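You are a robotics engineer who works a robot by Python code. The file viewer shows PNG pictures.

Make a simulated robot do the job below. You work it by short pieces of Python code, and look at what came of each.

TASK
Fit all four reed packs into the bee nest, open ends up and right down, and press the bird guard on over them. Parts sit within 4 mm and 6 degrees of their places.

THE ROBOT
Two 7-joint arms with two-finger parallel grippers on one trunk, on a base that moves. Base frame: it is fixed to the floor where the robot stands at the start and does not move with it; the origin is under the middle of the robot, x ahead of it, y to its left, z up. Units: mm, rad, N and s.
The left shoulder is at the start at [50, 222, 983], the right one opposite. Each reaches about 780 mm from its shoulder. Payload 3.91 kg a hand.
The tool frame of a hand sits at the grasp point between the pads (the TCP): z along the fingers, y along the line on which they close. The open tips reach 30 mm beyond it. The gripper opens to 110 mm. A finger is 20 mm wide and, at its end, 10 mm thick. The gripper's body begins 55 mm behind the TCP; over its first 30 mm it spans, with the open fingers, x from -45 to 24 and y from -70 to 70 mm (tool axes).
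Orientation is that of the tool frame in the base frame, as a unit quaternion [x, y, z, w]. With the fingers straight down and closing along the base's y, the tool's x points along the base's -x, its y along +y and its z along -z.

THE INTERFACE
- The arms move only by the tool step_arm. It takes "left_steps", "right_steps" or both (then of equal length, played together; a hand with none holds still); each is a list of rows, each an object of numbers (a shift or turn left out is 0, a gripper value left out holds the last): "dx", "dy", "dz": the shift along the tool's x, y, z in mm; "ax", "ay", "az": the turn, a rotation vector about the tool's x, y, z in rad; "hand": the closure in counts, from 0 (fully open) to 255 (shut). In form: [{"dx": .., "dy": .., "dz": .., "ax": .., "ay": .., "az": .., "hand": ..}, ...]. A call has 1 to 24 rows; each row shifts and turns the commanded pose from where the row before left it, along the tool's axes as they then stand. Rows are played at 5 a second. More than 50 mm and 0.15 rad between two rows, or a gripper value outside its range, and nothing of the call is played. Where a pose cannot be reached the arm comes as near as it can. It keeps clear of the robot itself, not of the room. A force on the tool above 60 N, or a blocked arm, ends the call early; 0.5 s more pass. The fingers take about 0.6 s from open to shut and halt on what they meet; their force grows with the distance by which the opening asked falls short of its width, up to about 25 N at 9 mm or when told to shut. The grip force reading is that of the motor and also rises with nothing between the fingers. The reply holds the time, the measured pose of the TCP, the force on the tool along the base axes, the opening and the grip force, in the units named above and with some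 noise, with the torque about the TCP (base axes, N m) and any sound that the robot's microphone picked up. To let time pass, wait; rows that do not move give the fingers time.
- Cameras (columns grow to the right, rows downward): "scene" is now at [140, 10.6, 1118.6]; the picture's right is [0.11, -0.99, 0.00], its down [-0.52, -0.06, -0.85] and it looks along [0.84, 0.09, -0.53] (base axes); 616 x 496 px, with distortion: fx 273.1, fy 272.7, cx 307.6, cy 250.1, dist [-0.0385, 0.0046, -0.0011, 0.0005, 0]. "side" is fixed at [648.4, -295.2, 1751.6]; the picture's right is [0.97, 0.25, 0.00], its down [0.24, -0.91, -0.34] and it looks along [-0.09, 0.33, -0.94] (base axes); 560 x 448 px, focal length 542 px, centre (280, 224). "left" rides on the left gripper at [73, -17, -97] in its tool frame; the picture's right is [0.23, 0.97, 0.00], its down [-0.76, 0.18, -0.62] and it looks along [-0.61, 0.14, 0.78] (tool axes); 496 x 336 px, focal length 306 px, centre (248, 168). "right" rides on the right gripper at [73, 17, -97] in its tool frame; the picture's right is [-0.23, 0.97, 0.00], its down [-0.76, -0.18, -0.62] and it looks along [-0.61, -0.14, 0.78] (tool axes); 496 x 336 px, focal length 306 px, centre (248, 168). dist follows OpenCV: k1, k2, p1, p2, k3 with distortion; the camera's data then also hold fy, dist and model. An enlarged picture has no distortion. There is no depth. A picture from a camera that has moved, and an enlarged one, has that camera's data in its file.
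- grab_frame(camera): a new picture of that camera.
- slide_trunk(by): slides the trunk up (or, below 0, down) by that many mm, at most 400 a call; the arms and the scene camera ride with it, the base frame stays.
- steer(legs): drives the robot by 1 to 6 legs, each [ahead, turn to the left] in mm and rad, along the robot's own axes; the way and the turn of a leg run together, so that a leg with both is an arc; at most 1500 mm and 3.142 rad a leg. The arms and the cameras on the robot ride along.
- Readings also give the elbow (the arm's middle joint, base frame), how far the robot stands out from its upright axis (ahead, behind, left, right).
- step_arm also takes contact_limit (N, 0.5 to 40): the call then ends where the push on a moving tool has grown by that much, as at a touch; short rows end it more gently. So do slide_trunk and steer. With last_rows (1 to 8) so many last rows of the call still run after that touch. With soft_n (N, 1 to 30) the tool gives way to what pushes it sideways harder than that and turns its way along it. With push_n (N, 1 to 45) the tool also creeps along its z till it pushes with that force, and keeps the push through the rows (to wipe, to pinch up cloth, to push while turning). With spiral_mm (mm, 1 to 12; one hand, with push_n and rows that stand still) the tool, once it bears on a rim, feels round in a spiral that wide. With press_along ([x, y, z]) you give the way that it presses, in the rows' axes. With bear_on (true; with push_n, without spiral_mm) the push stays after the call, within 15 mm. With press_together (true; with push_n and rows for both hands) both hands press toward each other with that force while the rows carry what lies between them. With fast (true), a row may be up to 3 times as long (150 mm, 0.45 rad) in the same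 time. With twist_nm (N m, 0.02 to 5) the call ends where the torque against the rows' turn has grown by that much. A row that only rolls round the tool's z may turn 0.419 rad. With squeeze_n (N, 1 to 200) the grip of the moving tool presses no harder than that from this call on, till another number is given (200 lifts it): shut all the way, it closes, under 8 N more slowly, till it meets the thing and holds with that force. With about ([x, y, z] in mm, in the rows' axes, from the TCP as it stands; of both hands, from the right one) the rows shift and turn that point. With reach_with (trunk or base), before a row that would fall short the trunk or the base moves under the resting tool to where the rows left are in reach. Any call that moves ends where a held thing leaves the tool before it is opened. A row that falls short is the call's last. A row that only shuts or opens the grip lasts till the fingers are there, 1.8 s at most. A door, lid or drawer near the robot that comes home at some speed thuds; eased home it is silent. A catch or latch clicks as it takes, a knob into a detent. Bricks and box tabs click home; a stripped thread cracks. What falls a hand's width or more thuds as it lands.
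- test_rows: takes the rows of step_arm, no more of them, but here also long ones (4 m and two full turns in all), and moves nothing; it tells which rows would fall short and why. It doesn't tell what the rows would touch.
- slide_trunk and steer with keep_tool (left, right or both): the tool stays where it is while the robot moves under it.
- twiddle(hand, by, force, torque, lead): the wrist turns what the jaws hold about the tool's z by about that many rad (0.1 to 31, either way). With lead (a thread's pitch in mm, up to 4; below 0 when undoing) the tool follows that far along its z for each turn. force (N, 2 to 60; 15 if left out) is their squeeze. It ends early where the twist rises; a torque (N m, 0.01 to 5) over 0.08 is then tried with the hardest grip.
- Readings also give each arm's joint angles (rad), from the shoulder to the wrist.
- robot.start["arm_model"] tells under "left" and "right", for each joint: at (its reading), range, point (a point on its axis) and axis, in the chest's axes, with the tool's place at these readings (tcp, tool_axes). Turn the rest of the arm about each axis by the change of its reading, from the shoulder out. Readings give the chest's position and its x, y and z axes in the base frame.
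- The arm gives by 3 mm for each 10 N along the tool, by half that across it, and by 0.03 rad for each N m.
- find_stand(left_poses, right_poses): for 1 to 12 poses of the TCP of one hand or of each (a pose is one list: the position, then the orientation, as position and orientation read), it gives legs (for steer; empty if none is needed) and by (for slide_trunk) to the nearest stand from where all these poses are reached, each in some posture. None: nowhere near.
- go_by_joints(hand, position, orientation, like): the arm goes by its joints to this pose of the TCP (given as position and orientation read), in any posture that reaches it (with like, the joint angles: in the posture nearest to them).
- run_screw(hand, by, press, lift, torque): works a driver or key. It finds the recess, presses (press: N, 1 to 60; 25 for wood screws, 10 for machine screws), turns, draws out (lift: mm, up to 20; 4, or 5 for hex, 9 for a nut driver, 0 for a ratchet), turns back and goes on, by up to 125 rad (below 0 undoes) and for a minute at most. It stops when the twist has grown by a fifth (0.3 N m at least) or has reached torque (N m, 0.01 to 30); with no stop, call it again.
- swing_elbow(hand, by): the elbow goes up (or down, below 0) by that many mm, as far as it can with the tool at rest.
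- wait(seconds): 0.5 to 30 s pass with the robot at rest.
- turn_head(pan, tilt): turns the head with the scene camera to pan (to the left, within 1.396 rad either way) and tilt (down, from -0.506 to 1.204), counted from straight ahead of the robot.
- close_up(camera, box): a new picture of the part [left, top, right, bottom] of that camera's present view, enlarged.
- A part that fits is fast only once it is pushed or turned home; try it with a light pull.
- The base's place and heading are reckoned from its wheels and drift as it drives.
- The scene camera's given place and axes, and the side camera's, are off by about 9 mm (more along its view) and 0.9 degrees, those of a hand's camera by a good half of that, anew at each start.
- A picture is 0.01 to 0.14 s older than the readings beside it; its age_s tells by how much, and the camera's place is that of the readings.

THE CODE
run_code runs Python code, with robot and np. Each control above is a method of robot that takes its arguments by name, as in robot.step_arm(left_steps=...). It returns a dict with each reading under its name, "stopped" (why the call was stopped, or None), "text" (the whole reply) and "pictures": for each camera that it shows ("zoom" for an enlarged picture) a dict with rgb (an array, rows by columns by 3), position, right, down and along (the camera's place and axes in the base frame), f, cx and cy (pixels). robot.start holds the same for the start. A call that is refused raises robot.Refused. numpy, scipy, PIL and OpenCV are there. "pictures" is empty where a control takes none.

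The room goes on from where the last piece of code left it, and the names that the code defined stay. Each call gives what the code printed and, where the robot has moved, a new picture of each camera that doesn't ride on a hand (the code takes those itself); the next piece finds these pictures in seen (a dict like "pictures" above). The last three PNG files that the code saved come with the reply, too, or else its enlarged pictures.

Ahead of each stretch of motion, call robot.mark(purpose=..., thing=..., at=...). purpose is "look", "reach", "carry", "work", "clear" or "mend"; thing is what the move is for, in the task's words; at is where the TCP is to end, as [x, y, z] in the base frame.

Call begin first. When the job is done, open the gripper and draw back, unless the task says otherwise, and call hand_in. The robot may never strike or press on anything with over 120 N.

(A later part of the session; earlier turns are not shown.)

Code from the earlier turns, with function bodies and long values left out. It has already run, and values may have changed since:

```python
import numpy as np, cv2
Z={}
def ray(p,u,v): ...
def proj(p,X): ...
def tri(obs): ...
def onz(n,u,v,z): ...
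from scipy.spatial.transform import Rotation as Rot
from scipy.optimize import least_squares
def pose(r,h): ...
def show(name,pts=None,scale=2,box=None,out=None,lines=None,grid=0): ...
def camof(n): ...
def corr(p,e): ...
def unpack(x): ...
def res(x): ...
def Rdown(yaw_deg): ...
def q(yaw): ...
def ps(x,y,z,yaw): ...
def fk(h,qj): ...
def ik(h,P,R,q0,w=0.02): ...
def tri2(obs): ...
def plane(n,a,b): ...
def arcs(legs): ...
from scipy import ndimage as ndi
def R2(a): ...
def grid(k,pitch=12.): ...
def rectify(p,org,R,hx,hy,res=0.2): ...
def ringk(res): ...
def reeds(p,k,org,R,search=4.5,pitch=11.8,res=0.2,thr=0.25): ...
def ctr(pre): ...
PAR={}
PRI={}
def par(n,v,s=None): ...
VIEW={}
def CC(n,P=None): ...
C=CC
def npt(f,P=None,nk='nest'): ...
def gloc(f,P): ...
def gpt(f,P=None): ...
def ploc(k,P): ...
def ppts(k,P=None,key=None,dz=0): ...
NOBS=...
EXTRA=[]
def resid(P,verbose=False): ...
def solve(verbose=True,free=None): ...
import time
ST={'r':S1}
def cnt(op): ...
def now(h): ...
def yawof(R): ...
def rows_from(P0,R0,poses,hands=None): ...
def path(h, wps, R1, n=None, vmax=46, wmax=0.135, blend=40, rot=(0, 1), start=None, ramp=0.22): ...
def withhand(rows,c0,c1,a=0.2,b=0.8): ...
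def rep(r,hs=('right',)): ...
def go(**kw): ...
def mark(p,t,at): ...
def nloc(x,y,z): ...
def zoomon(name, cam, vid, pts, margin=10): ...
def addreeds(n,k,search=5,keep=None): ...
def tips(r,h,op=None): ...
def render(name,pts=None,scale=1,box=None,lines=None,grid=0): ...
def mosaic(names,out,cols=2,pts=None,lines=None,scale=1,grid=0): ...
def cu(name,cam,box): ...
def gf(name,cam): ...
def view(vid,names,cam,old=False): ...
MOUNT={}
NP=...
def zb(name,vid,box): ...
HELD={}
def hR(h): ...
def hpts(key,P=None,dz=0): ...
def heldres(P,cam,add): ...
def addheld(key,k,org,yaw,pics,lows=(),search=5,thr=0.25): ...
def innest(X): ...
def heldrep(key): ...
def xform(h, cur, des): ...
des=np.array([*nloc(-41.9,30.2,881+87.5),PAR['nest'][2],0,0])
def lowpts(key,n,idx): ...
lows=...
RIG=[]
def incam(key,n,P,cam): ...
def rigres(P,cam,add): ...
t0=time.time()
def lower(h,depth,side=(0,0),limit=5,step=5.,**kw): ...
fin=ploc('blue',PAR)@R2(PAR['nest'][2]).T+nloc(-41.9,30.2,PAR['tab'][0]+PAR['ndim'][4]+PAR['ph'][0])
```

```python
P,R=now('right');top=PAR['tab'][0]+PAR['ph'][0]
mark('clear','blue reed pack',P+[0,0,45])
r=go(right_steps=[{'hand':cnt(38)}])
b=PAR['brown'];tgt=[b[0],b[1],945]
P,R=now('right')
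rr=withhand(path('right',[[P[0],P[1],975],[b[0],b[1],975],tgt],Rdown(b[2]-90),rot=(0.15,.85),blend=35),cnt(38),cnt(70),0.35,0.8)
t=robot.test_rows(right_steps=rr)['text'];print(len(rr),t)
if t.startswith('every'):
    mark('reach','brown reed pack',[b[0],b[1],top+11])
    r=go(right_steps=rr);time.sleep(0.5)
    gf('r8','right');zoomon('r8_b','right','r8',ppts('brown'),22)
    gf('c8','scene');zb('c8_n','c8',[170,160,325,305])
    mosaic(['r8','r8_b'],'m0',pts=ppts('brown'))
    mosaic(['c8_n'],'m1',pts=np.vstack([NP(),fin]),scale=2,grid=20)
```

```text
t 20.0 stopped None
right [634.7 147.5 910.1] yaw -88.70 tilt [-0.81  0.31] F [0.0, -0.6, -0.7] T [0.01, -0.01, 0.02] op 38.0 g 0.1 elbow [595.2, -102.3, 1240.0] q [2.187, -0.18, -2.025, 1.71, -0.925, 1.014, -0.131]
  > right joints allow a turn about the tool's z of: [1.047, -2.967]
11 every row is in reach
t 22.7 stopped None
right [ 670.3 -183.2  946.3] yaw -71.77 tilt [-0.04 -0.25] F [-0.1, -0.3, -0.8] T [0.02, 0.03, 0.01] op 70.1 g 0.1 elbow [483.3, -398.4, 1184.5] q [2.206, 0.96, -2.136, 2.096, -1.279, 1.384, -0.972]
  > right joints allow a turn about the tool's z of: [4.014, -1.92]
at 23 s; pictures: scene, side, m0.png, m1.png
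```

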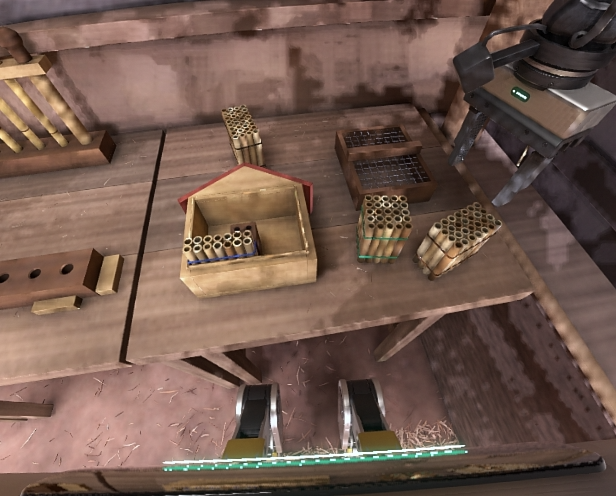

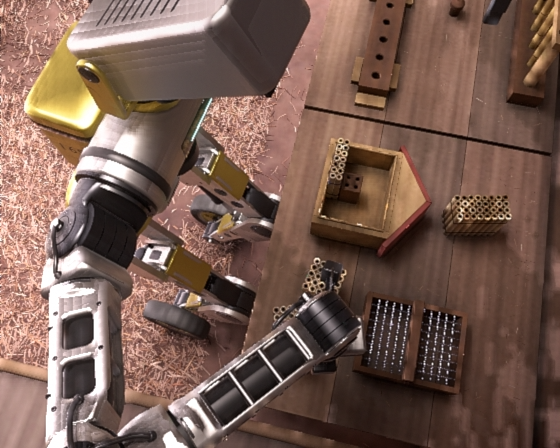

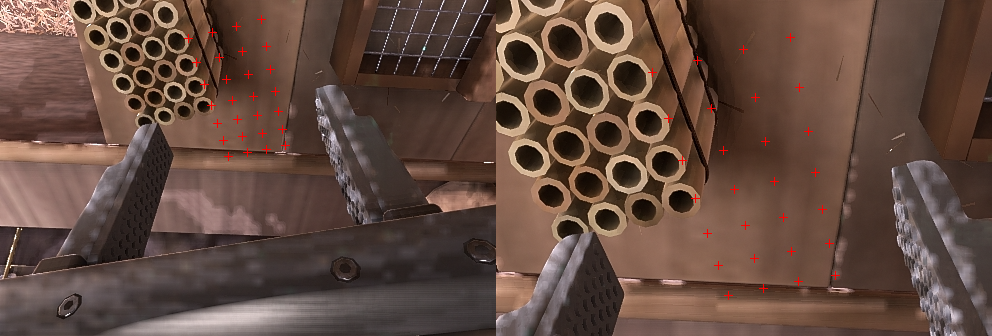

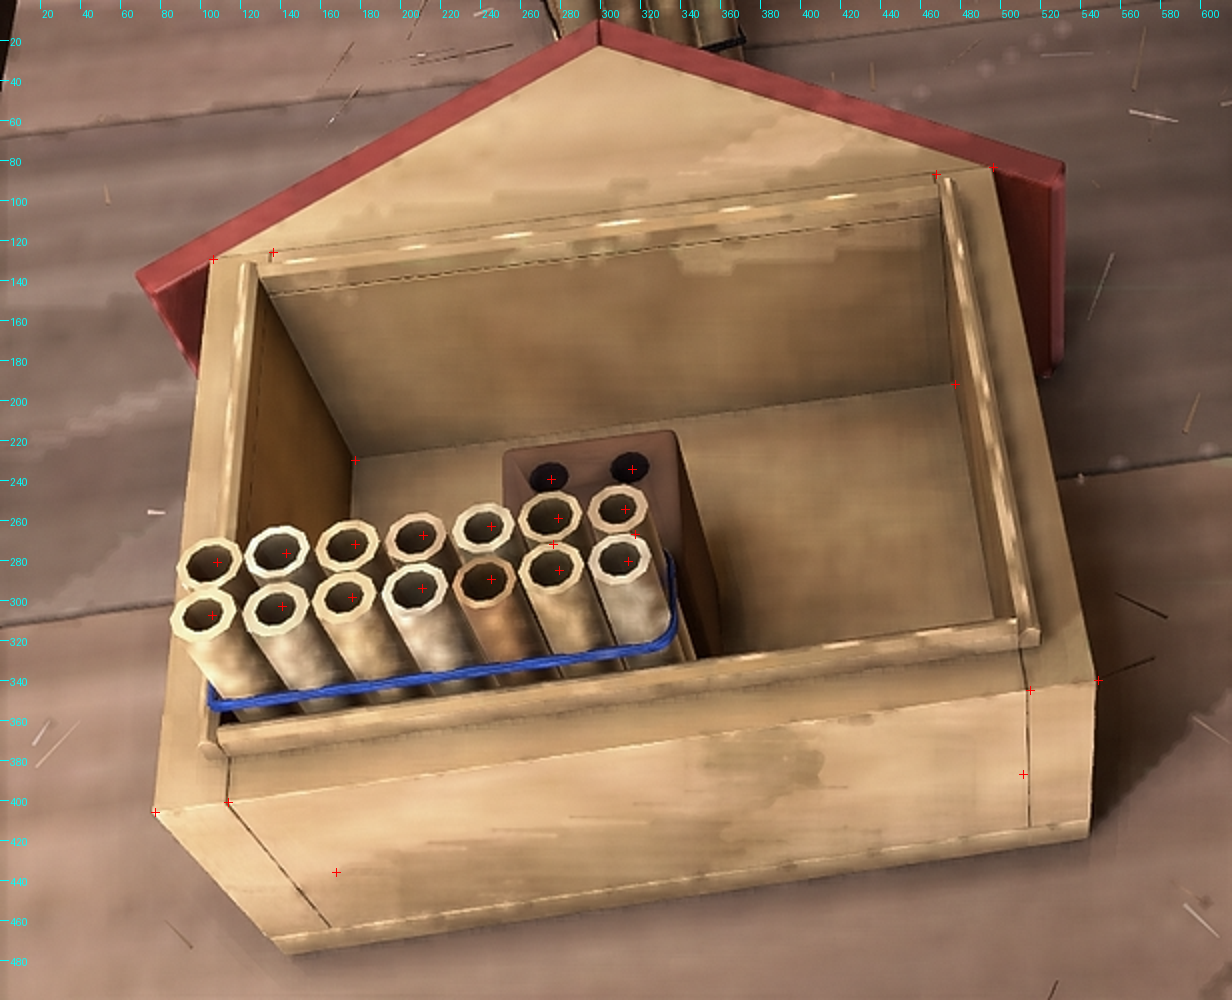

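```python
zb('c8_b','c8',[405,190,515,290]);zb('r8_c','r8',[50,0,250,140]);zb('c8_g','c8',[325,110,445,275]);zb('c8_k','c8',[200,95,290,175])
def findpack(n,k,c0,yaw0,rng=40,yr=25,z=None):
    # coarse search over place and turn
    z=z or PAR['tab'][0]+PAR['ph'][0];res=0.4;g=ploc(k,PAR)
    im,ok,xs,ys=rectify(C(n),np.array([c0[0],c0[1],z]),np.eye(3),rng+65,rng+65,res)
    Sx=cv2.filter2D(np.log(im.astype(float).mean(2)+25),-1,ringk(res));Sx[~ndi.minimum_filter(ok,size=int(12/res))]=0
    m=int(rng/res);best=(-1,)
    for a in np.arange(yaw0-yr,yaw0+yr+.1,1.):
        G=g@R2(a).T;ix=np.round((G[:,0]-xs[0])/res).astype(int);iy=np.round((G[:,1]-ys[0])/res).astype(int)
        T=sum(Sx[j-m:j+m+1,i-m:i+m+1] for i,j in zip(ix,iy))/len(g);j,i=np.unravel_index(T.argmax(),T.shape)
        if T.max()>best[0]: best=(T.max(),c0[0]+(i-m)*res,c0[1]+(j-m)*res,a)
    return np.array(best)
f=findpack('c8_b','brown',[640,-175],18);print(f)
print(findpack('c8_g','green',PAR['green'],-9.7,rng=15,yr=8),PAR['green']);print(findpack('c8_k','black',PAR['black'],14.8,rng=15,yr=8),PAR['black'])
GP=lambda:np.array([gpt(k+'.'+c) for k in('top','bar') for c in('NL','NR','FL','FR')])
new=ploc('brown',PAR)@R2(f[3]).T+[f[1],f[2],top]
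mosaic(['c8_b','c8_g','r8_c','c8_k'],'m0',pts=np.vstack([new,ppts('green'),ppts('black'),GP()]))
```

```text
[   0.59  621.6  -164.6    21.  ]
[  0.76 656.59 -68.16  -9.7 ] [655.79 -68.56  -9.69]
[  0.59 890.01 124.91  14.8 ] [889.61 124.11  14.81]
at 23 s; pictures: m0.png
```

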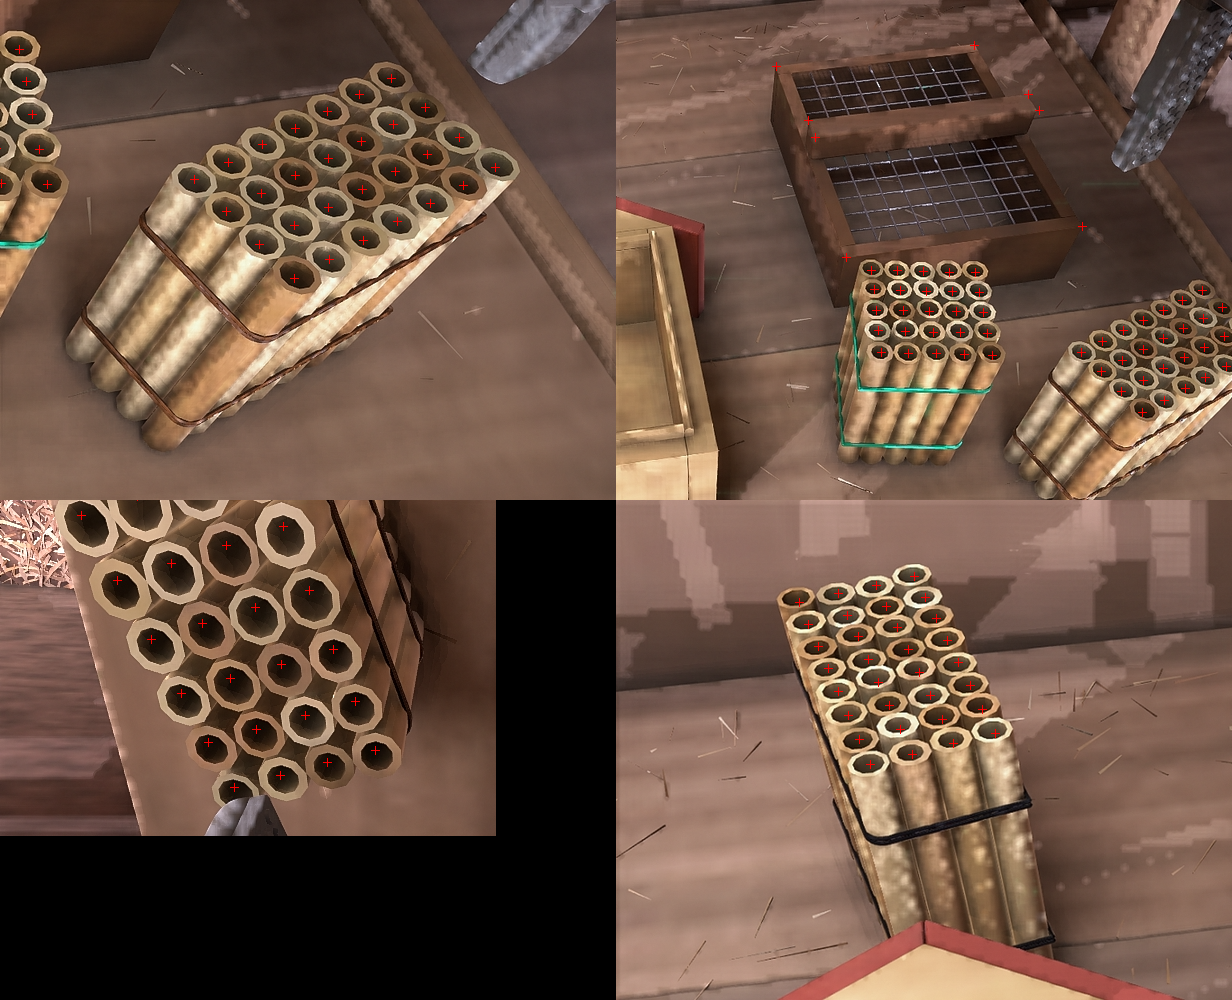

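```python
def fit2d(k,pics,c0,search=4):
    G=[];W=[];g=ploc(k,PAR);z=PAR['tab'][0]+PAR['ph'][0]
    for n in pics:
        o=reeds(C(n),k,np.array([c0[0],c0[1],z]),R2(c0[2]),search=search)
        w=np.array([onz(C(n),u,v,z) for _,u,v in o])[:,:2];gg=g[o[:,0].astype(int)][:,:2]
        s=least_squares(lambda x:(gg@R2(x[2])[:2,:2].T+x[:2]-w).ravel(),c0,loss='soft_l1',f_scale=.4);print(n,len(o),s.x,np.std(s.fun).round(2))
        G.append(s.x)
    return np.mean(G,0)
b=fit2d('brown',['c8_b','r8_c'],f[1:]);print(b)
P,R=now('right')
mark('mend','brown reed pack',[b[0],b[1],top+11])
r=go(right_steps=path('right',[[b[0],b[1],943],[b[0],b[1],932]],Rdown(b[2]-90),vmax=20,blend=10));time.sleep(0.5)
gf('r9','right');new=ploc('brown',PAR)@R2(b[2]).T+[b[0],b[1],top];zoomon('r9_b','right','r9',new,22)
b2=fit2d('brown',['r9_b'],b)
mosaic(['r9','r9_b'],'m0',pts=new)
```

```text
c8_b 28 [ 621.85 -164.86   21.13] 0.35
r8_c 18 [ 621.91 -166.11   21.29] 0.18
[ 621.88 -165.49   21.21]
t 24.0 stopped None
right [ 623.2 -167.2  931.6] yaw -68.97 tilt [0.13 0.19] F [-0.3, -0.5, 0.1] T [-0.04, 0.0, 0.01] op 70.1 g 0.1 elbow [468.4, -407.6, 1172.2] q [2.21, 1.023, -2.133, 2.299, -1.332, 1.363, -0.867]
  > right joints allow a turn about the tool's z of: [3.84, -2.094]
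r9_b 10 [ 619.48 -165.57   20.42] 0.09
at 24 s; pictures: scene, side, m0.png
```

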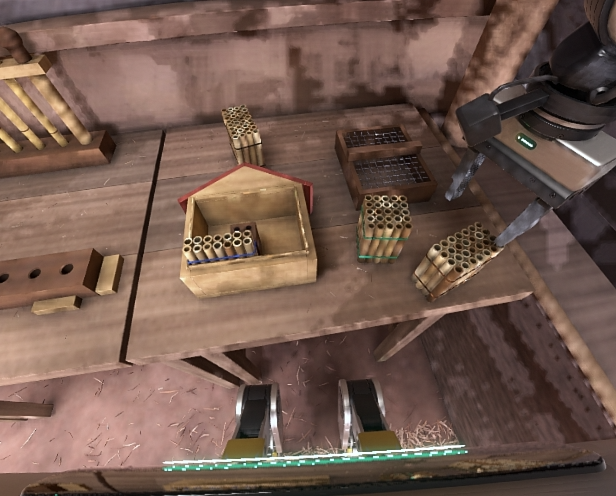

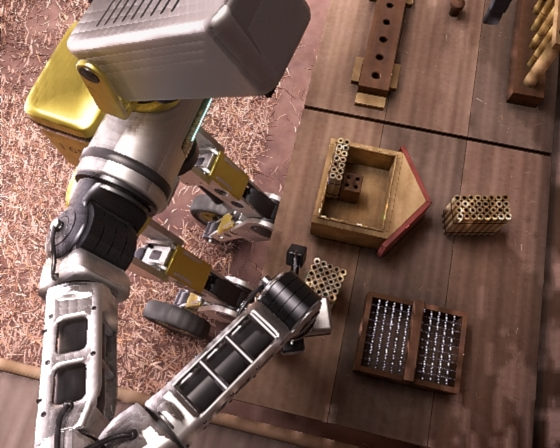

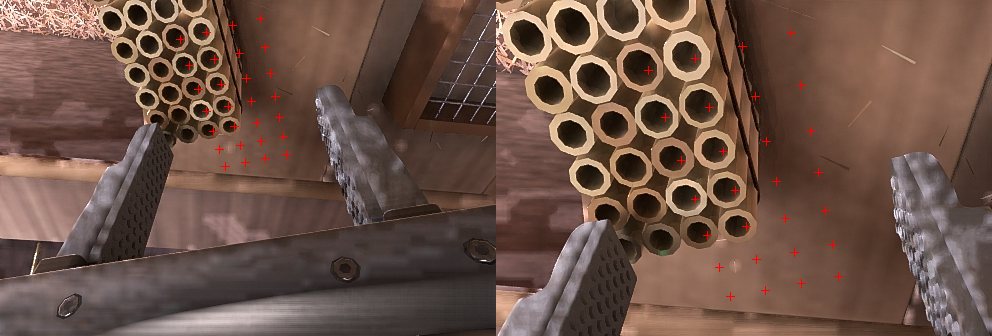

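```python
gf('c9','scene');zb('c9_b','c9',[400,170,560,310]);zb('c9_c','c9',[405,210,510,305]);zb('r9_c','r9',[85,0,265,160])
gf('s9','side');zb('s9_b','s9',[240,240,380,400])
f=findpack('c9_c','brown',[600,-160],21);print(f)
b=fit2d('brown',['c9_c','r9_c'],f[1:]);print(b)
new=ploc('brown',PAR)@R2(b[2]).T+[b[0],b[1],top]
mosaic(['c9_b','c9_c','r9_c','s9_b'],'m0',pts=np.vstack([new,new[:7]-[0,0,87.5],tips(ST['r'],'right')]))
time.sleep(2.5)
gf('c9x','scene');zb('c9x_c','c9x',[405,210,510,305]);fit2d('brown',['c9x_c'],b)
print(np.abs(Z['c9x_c']['rgb'].astype(int)-Z['c9_c']['rgb']).mean())
```

```text
[   0.59  590.   -151.2    20.  ]
c9_c 27 [ 590.04 -151.04   20.51] 0.32
r9_c 19 [ 589.59 -151.62   20.5 ] 0.15
[ 589.82 -151.33   20.5 ]
c9x_c 27 [ 590.04 -151.04   20.51] 0.32
0.7991277056277056
at 24 s; pictures: m0.png
```

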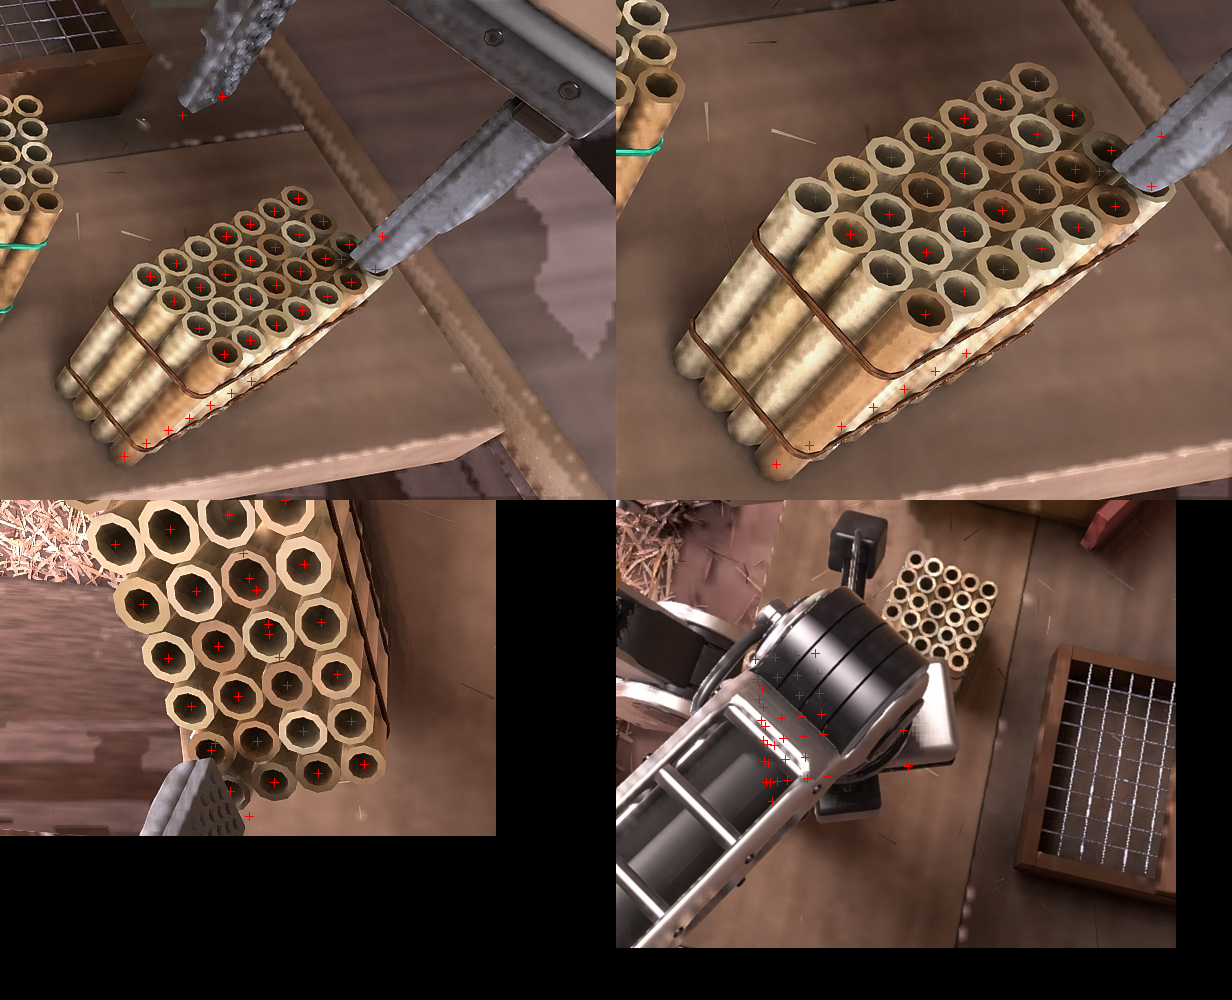

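```python
mark('mend','brown reed pack',[b[0],b[1],top+11])
rr=path('right',[[b[0],b[1],929]],Rdown(b[2]-90),vmax=20)
print(robot.test_rows(right_steps=rr+[{'dz':28}])['text'])
r=go(right_steps=rr);time.sleep(0.5)
gf('r10','right');zoomon('r10_b','right','r10',new,22)
f=findpack('r10','brown',b,b[2],rng=30,yr=10);print(f)
b2=fit2d('brown',['r10_b'],f[1:])
mosaic(['r10','r10_b'],'m0',pts=new)
```

```text
every row is in reach
t 24.8 stopped None
right [ 589.1 -151.8  930.2] yaw -68.97 tilt [0.16 0.03] F [-0.2, -0.1, 0.5] T [-0.01, 0.01, 0.01] op 70.1 g 0.0 elbow [463.6, -407.2, 1182.6] q [2.253, 1.025, -2.142, 2.428, -1.325, 1.34, -0.75]
  > right joints allow a turn about the tool's z of: [3.84, -2.269]
[   0.78  589.82 -149.73   20.5 ]
r10_b 26 [ 589.66 -149.81   20.48] 0.28
at 25 s; pictures: scene, side, m0.png
```

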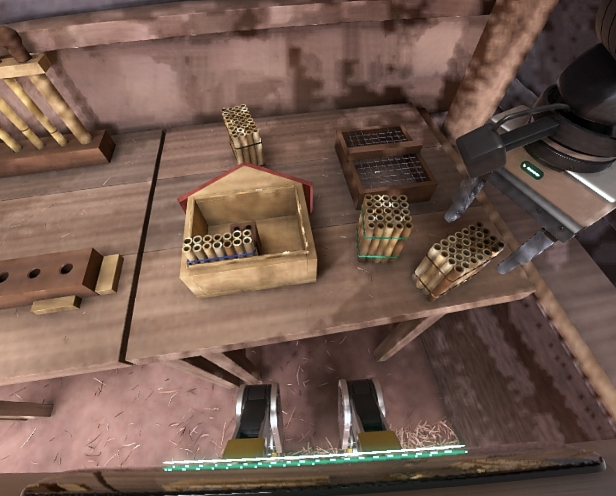

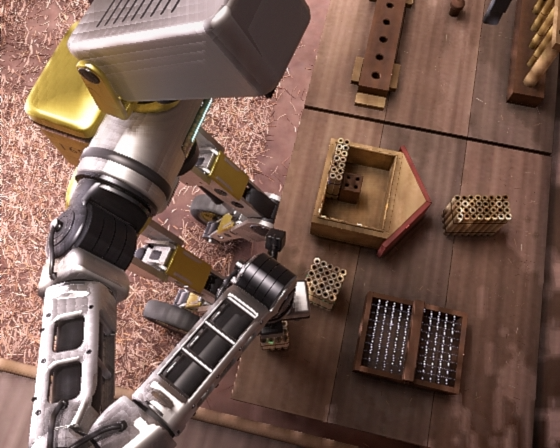

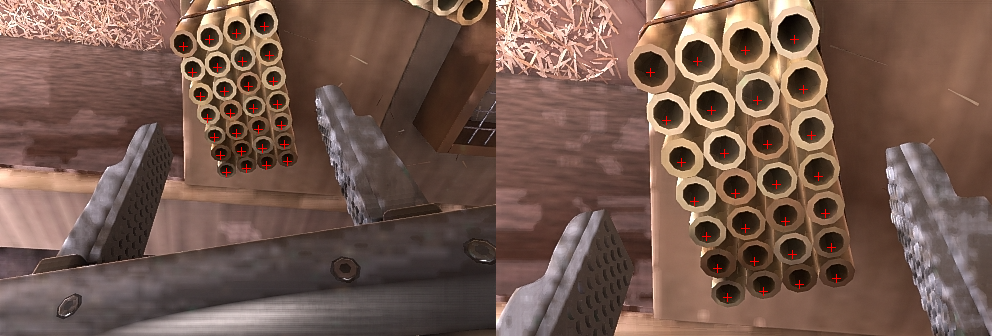

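```python
def tool_of(n):
    vid,h,_=VIEW[n];c=corr(Z[n],PAR['V'+vid]);B=np.array([c['right'],c['down'],c['along']]).T
    U,_,Vt=np.linalg.svd(MOUNT[h][1]);R=B@(U@Vt).T
    return c['position']-R@np.array([73,17 if h=='right' else -17,-97.]),R
def intool(n,X): Pt,Rt=tool_of(n);return Rt.T@(np.asarray(X)-Pt)
hb=PAR['h6'];y0=intool('r6',hb[:3]+hR(hb)@[0,0,-10])
print('held blue in tool',y0,'yaw',yawof(tool_of('r6')[1])+90-hb[3])
d=intool('r10',[b2[0],b2[1],top]);print(d,yawof(tool_of('r10')[1])+90-b2[2])
YOFF={'right':y0[1],'left':0.}
def grasp_target(h,n,X,yaw,dz=10.5,xoff=0):
    # move measured in the picture's own tool frame, so the readings' noise drops out
    Pt,Rt=tool_of(n);P,R=now(h);Rd=Rdown(yaw)
    want=np.asarray(X)+[0,0,dz]-Rd@np.array([xoff,YOFF[h],0])
    return P+(want-Pt),R@(Rt.T@Rd)
Pn,Rn=grasp_target('right','r10',[b2[0],b2[1],top],b2[2]-90);print(Pn)
mark('reach','brown reed pack',Pn)
r=go(right_steps=path('right',[Pn],Rn,vmax=14));time.sleep(0.5)
gf('r11','right');zb('r11_b','r11',[150,0,340,230])
b3=fit2d('brown',['r11_b'],b2);d=intool('r11',[b3[0],b3[1],top]);print(d)
if abs(d[1]-YOFF['right'])<2.5 and abs(d[0])<4:
    r=go(right_steps=[{'hand':255}]);time.sleep(0.5)
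    gf('r12','right');zb('r12_b','r12',[150,0,340,230])
    mosaic(['r11_b','r12_b'],'m0')
```

```text
held blue in tool [ 0.61  0.94 19.61] yaw 0.14263075086201216
[ 1.5   2.87 37.74] 0.7185527521243742
[ 590.44 -149.67  902.97]
t 25.6 stopped None
right [ 589.4 -149.4  902.2] yaw -69.96 tilt [-0.36 -0.31] F [-0.6, 0.0, -0.3] T [0.03, 0.01, 0.02] op 70.1 g 0.2 elbow [479.8, -403.2, 1172.0] q [2.173, 0.99, -2.178, 2.426, -1.419, 1.286, -0.696]
  > right joints allow a turn about the tool's z of: [3.665, -2.269]
r11_b 28 [ 589.94 -151.76   20.54] 0.29
[-0.86  0.59 11.22]
t 26.7 stopped None
right [ 589.2 -149.   902.3] yaw -69.89 tilt [-0.29 -0.22] F [0.1, -0.8, -0.2] T [-0.05, 0.0, 0.01] op 46.4 g 24.8 elbow [479.8, -403.2, 1172.0] q [2.171, 0.99, -2.176, 2.426, -1.419, 1.286, -0.695]
  > right joints allow a turn about the tool's z of: [3.665, -2.269]
at 27 s; pictures: scene, side, m0.png
```

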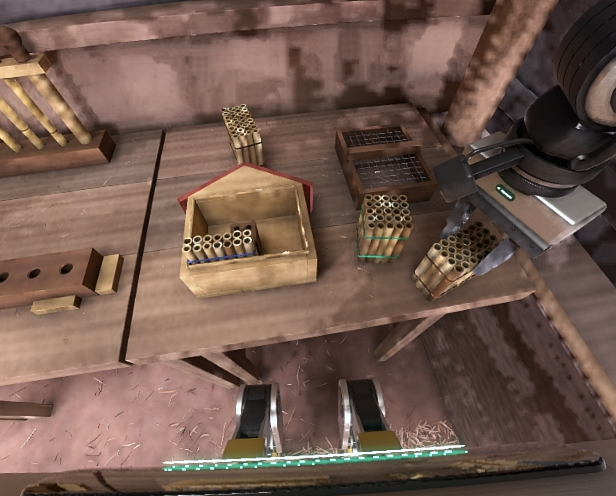

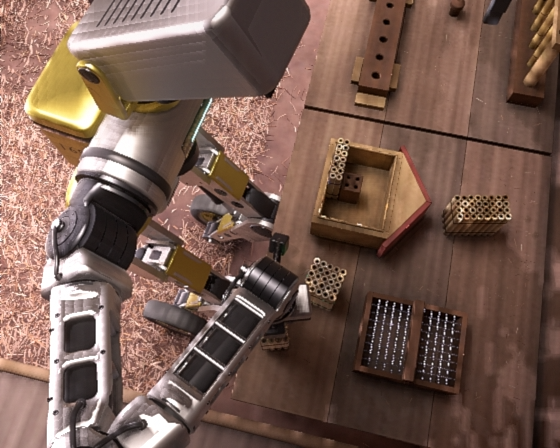

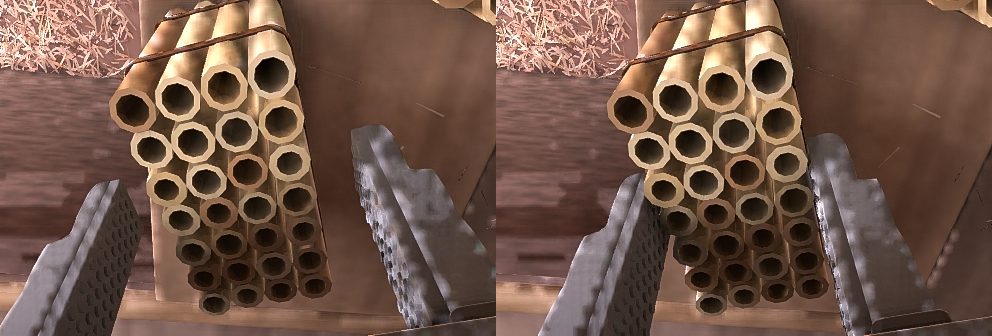

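```python
P,R=now('right')
b4=fit2d('brown',['r12_b'],b3);d=intool('r12',[b4[0],b4[1],top]);print(d)
Rn=Rdown(PAR['nest'][2]);tgt=nloc(12.2,48.2,908+87.5)-Rn@d
rr=path('right',[[P[0],P[1],1020],[tgt[0],tgt[1],1020],tgt],Rn,rot=(0.25,.9),blend=35,vmax=42)
t=robot.test_rows(right_steps=rr)['text'];print(len(rr),t,tgt)
if t.startswith('every'):
    mark('carry','brown reed pack',[tgt[0],tgt[1],912])
    r=go(right_steps=rr);time.sleep(0.5)
    gf('r13','right');gf('c13','scene')
    zb('r13_b','r13',[150,0,340,230]);zb('c13_a','c13',[160,110,290,290])
    Pt,Rt=tool_of('r13');org=Pt+Rt@d
    held=ploc('brown',PAR)@R2(PAR['nest'][2]+90).T+org
    mosaic(['r13'],'m0',pts=np.vstack([NP(),held,fin]),scale=2,grid=20)
    mosaic(['c13_a'],'m1',pts=np.vstack([NP(),held,held-[0,0,87.5]]),scale=2,grid=20)
```

```text
r12_b 28 [ 590.2  -151.75   20.48] 0.36
[-1.26  0.8  11.32]
18 every row is in reach [ 685.61  165.23 1006.82]
t 30.8 stopped None
right [ 686.9  164.3 1009.5] yaw 1.03 tilt [-0.    0.46] F [0.0, -0.1, -0.6] T [0.01, 0.01, 0.0] op 46.4 g 24.9 elbow [611.9, -114.9, 1217.9] q [2.059, -0.127, -1.71, 1.391, -1.052, 1.468, -1.791]
  > right joints allow a turn about the tool's z of: [2.618, -1.222]
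at 31 s; pictures: scene, side, m0.png, m1.png
```

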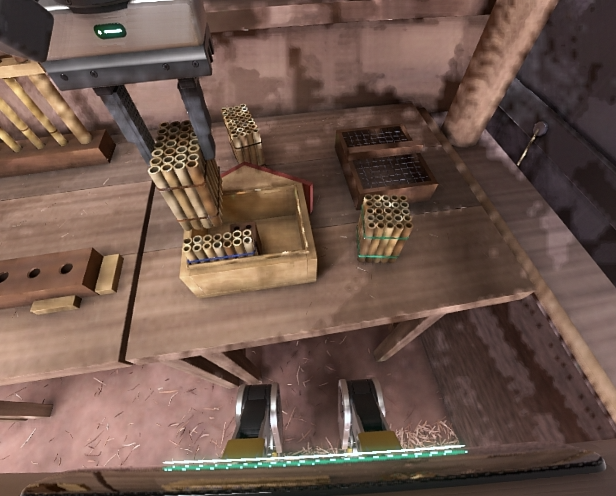

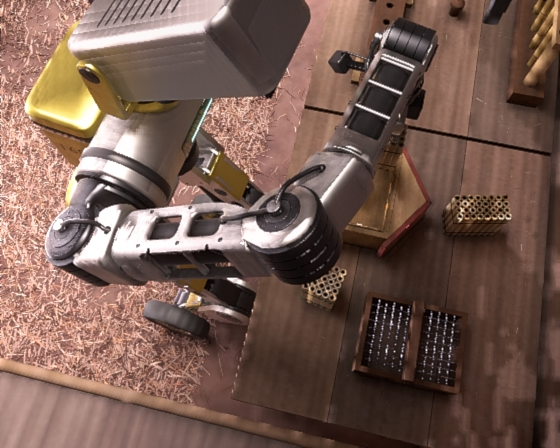

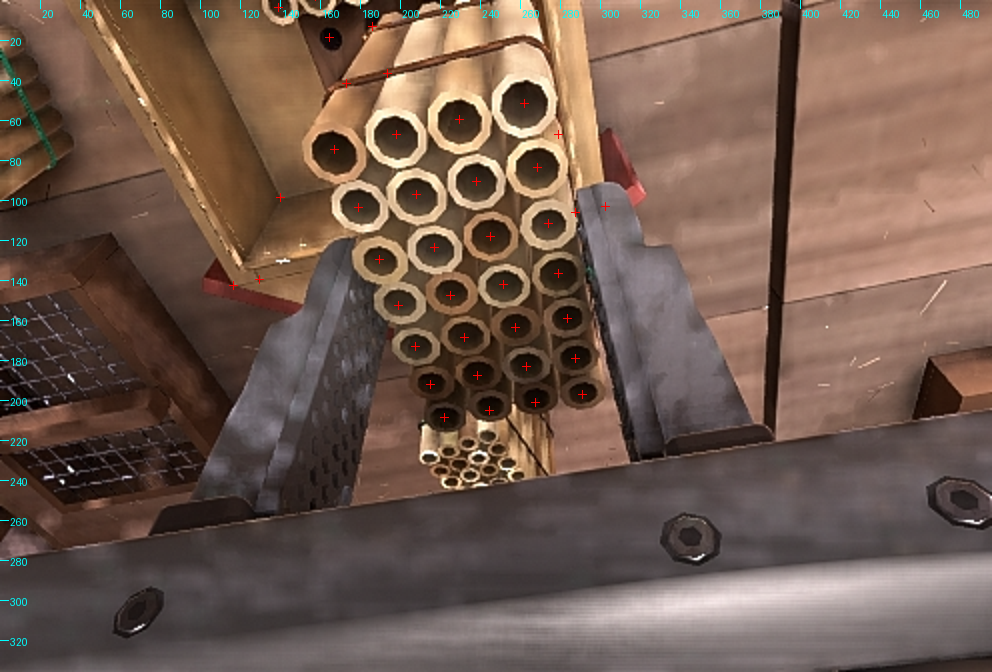

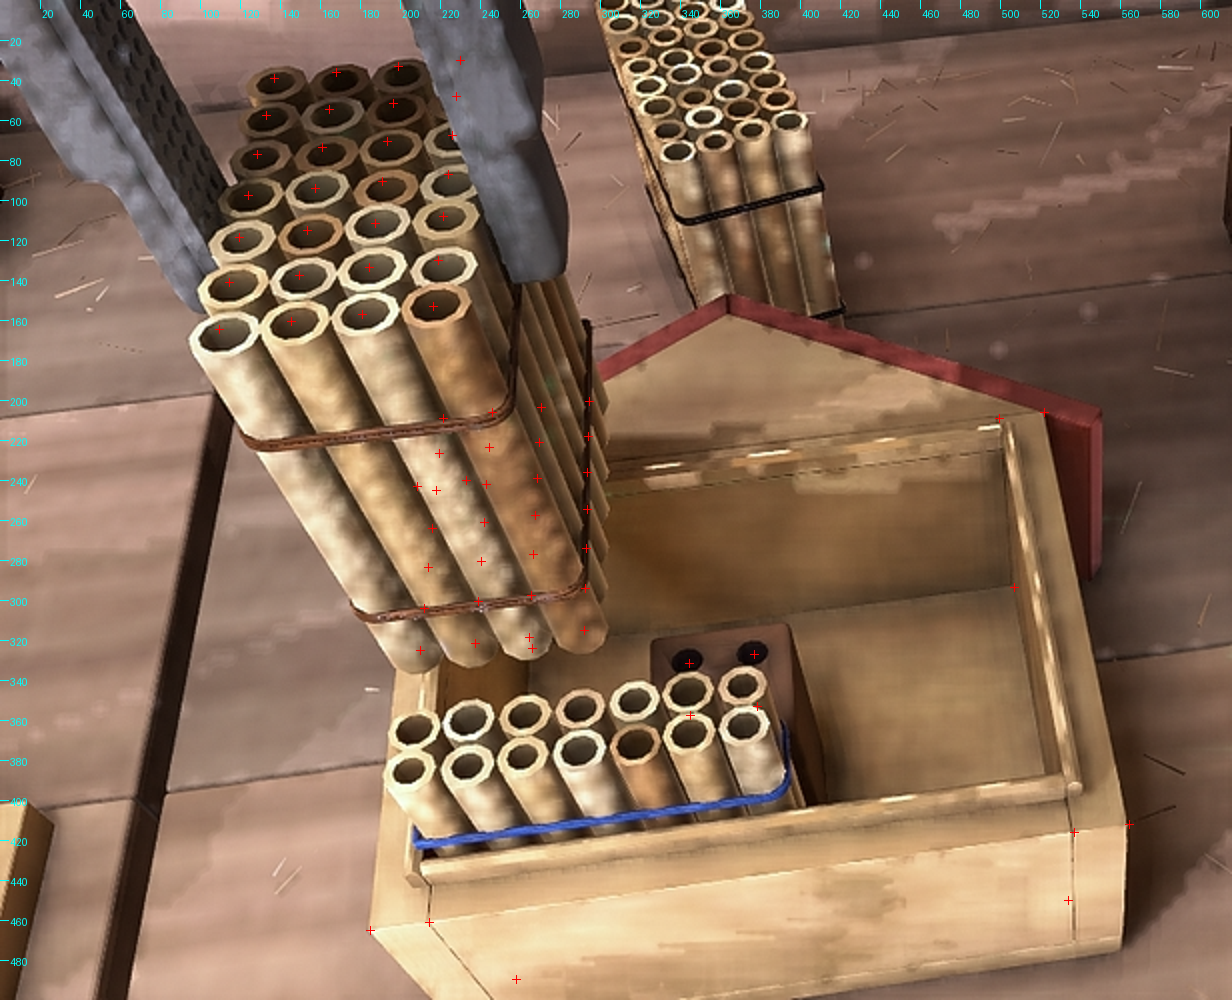

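```python
zb('r13_a','r13',[30,0,200,170]);zb('r13_c','r13',[250,0,350,120]);zb('c13_n','c13',[170,160,325,305]);zb('c13_l','c13',[170,195,245,270])
mosaic(['r13_a'],'m0',pts=NP(),scale=2.5,grid=20)
mosaic(['c13_l'],'m1',scale=2,grid=20)
mosaic(['c13_n'],'m2',pts=NP(),scale=2,grid=20)
```

```text
at 31 s; pictures: m0.png, m1.png, m2.png
```

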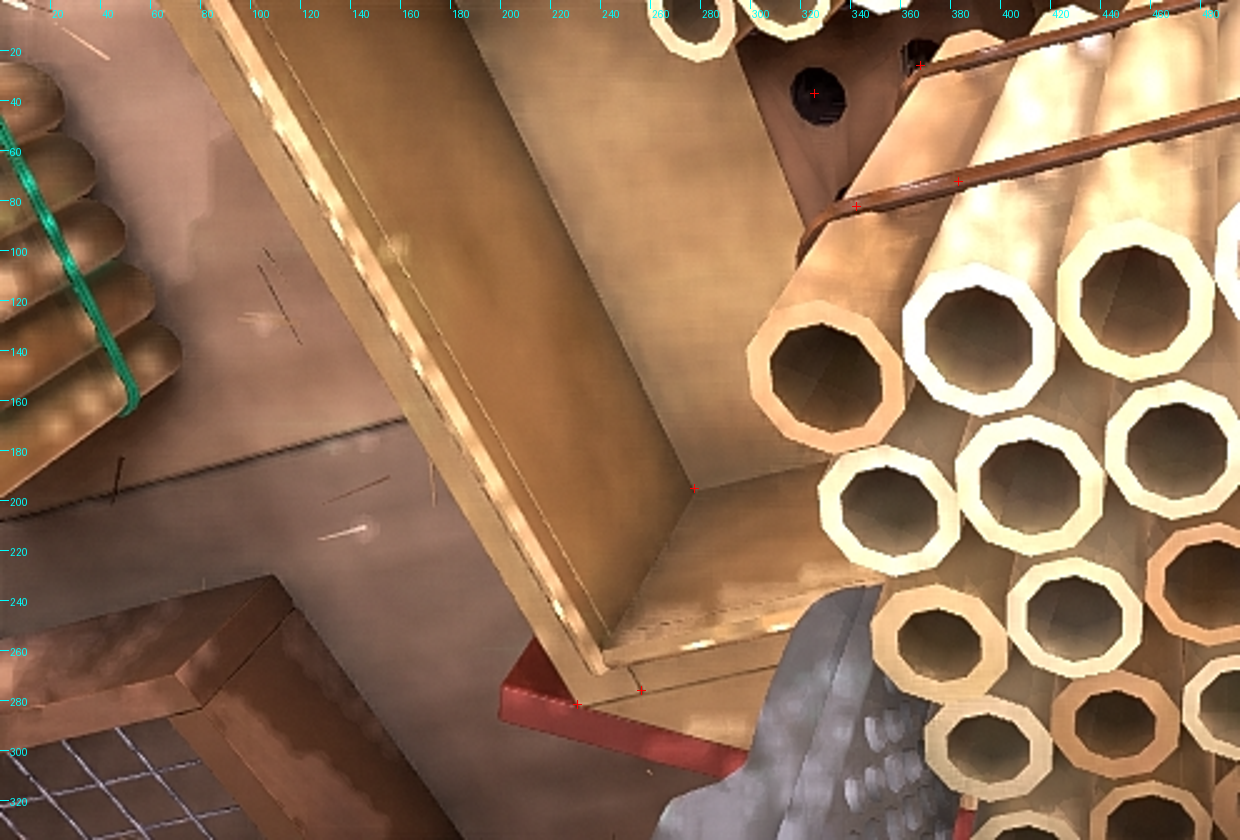

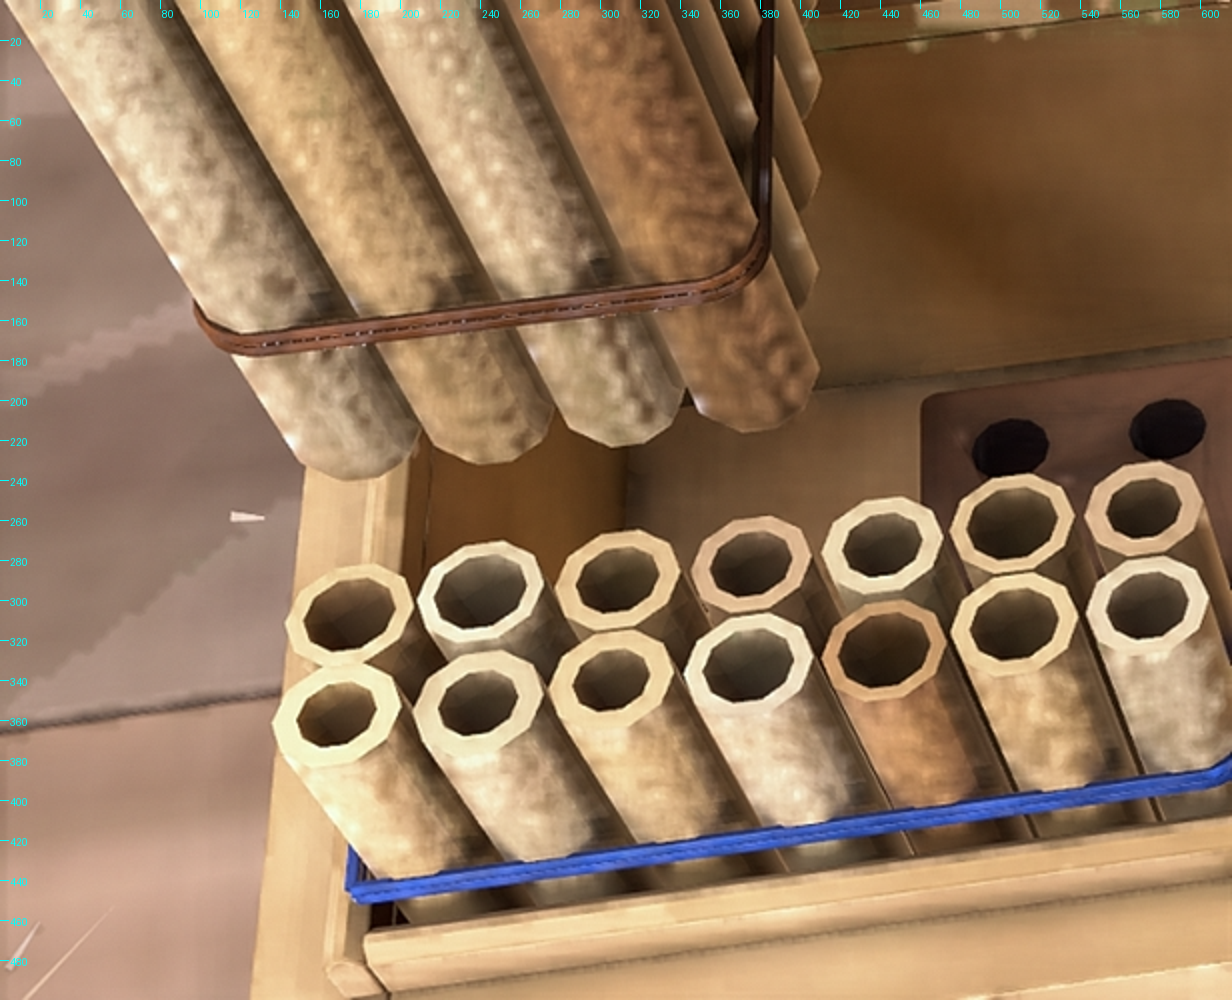

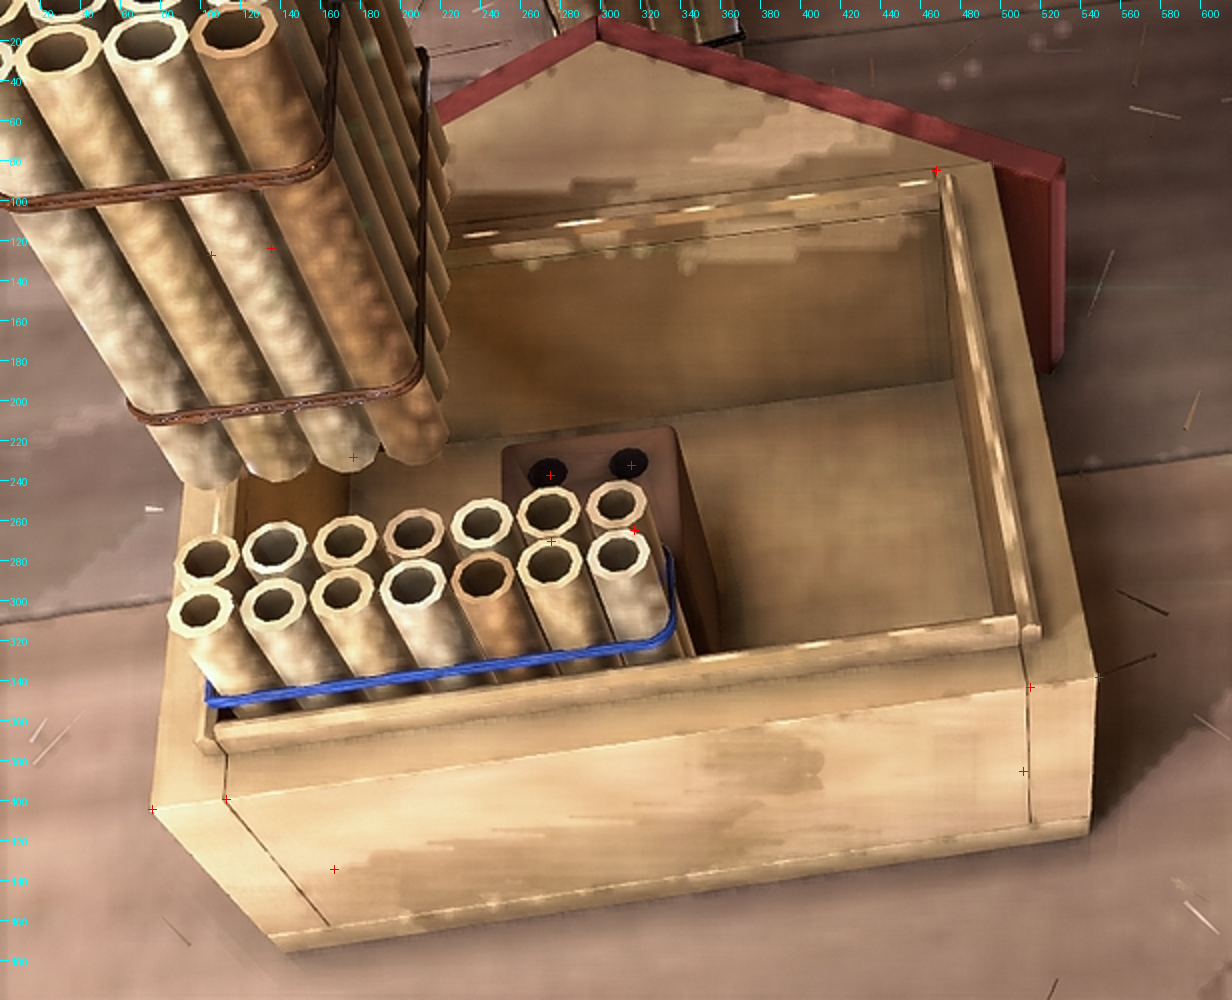

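```python
NOBS['r13_a']={'hole.NR':(327.5,38.5),'floor.FR':(277.6,195.5),'seam.FR':(256.5,277),'top.FR':(231,283)}
NOBS['c13_n']={'top.NL':(76,404.5),'seam.NL':(113,399.5),'top.NR':(548.5,338),'seam.NR':(514,343),'top.FR':(496,80.5),'hole.FL':(274,235.5),'hole.FR':(314,231),'floor.FR':(477,189.5),'bot.NR':(544.5,415.5),'bot.NL':(144,476),'apex.':(299,7)}
NOBS['c13_l']={'hole.FL':(505.5,224),'hole.FR':(584,214.3)}
lows=[('c13_l',i,u/2,v/2) for i,(u,v) in zip((27,20,13,6),[(357,479),(489,464),(620,446),(750,432)])]
addheld('h13','brown',org,PAR['nest'][2]+90,['r13_b','c13_a'],lows)
addheld('h12','brown',[b4[0],b4[1],top],b4[2],['r12_b']);PRI['h12']=(PAR['h12'].copy(),np.array([5,5,.7,2,.2,.2]))
RIG.append((('h12','r12'),('h13','r13')))
addheld('sblue','blue',nloc(-41.9,30.7,900.5),PAR['nest'][2],['c13_n']);PRI['sblue']=(PAR['sblue'].copy(),np.array([5,5,.7,2,.1,.1]))
gf('s13','side')
o12=HELD['h12'][1][0][1];o13=HELD['h13'][1][0][1];a={int(t):(u,v) for t,u,v in o12};print('slip px',np.mean([np.array([u,v])-a[int(t)] for t,u,v in o13 if int(t) in a],0))
s=solve(free=['Escene','Eright','nest','ndim','blk','tab','ph','h5','h6','h12','h13','sblue','Vr5','Vr6','Vc5','Vc6','Vc1','Vr12','Vr13','Vc13','Vr2','Vr3','Vr4'])
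heldrep('h13');heldrep('sblue');print(PAR['Vr13'],PAR['Vc13'])
_=[heldres(PAR,C,lambda tag,e,s:print(tag,np.mean(e,0),np.abs(e).max().round(1)))]
```

```text
r13_b 28
c13_a 24
r12_b 28
c13_n 14
slip px [0.6  0.08]
Escene [-3.39  2.44 13.18 -0.51 -0.53 -0.02] +- [0.42 0.46 0.33 0.05 0.04 0.04]
Eright [ 4.34  1.48  3.71 -0.09  0.32  0.09] +- [0.22 0.21 0.21 0.03 0.03 0.03]
nest [675.65 117.6    1.2 ] +- [0.15 0.13 0.05]
ndim [ 67.03  85.04  12.77  66.72   9.16 130.91] +- [0.09 0.11 0.12 0.28 0.43 0.39]
blk [-12.16   6.09   7.97  17.12  66.97] +- [0.18 0.12 0.06 0.27 0.31]
tab [802.91] +- [0.28]
ph [87.54] +- [0.22]
h5 [631.22 144.24 975.74   1.19  -0.64  -1.23] +- [0.26 0.23 0.36 0.19 0.16 0.17]
h6 [632.86 147.95 968.16   1.22  -0.53  -0.16] +- [0.25 0.23 0.35 0.18 0.16 0.17]
h12 [ 590.31 -152.06  890.18   20.44   -0.06    0.37] +- [0.65 0.69 0.54 0.18 0.15 0.24]
h13 [686.91 162.79 996.26  91.44   0.26   0.49] +- [0.34 0.24 0.37 0.16 0.2  0.16]
sblue [632.25 147.77 900.46   1.37  -0.    -0.  ] +- [0.53 0.29 0.63 0.41 0.1  0.1 ]
top [ 12.21  44.94 996.26] bottom [ 11.47  45.35 908.73] yaw rel 90.24181661912789 tilt [0.26 0.49]
top [-42.75  31.07 900.46] bottom [-42.75  31.07 812.92] yaw rel 0.17041052668079715 tilt [-0. -0.]
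[-0.31 -0.4   0.42  0.    0.   -0.  ] [ 0.33  0.09 -0.27 -0.    0.    0.  ]
('h5', 'r5_b') [0.13 0.01] 3.6
('h5', 'c5_a') [ 0.04 -0.24] 4.0
('h5', 'lows') [-0.08  0.17] 0.8
('h6', 'r6_b') [0.13 0.03] 2.9
('h6', 'c6_a') [-0.08 -0.09] 3.6
('h6', 'lows') [-0.04 -0.12] 0.8
('h13', 'r13_b') [-0.21 -0.02] 1.8
('h13', 'c13_a') [ 0.03 -0.12] 2.5
('h13', 'lows') [-0.79  0.01] 1.5
('h12', 'r12_b') [0.29 0.05] 4.0
('sblue', 'c13_n') [ 0. -0.] 1.5
at 31 s; pictures: none, as the robot has not moved
```

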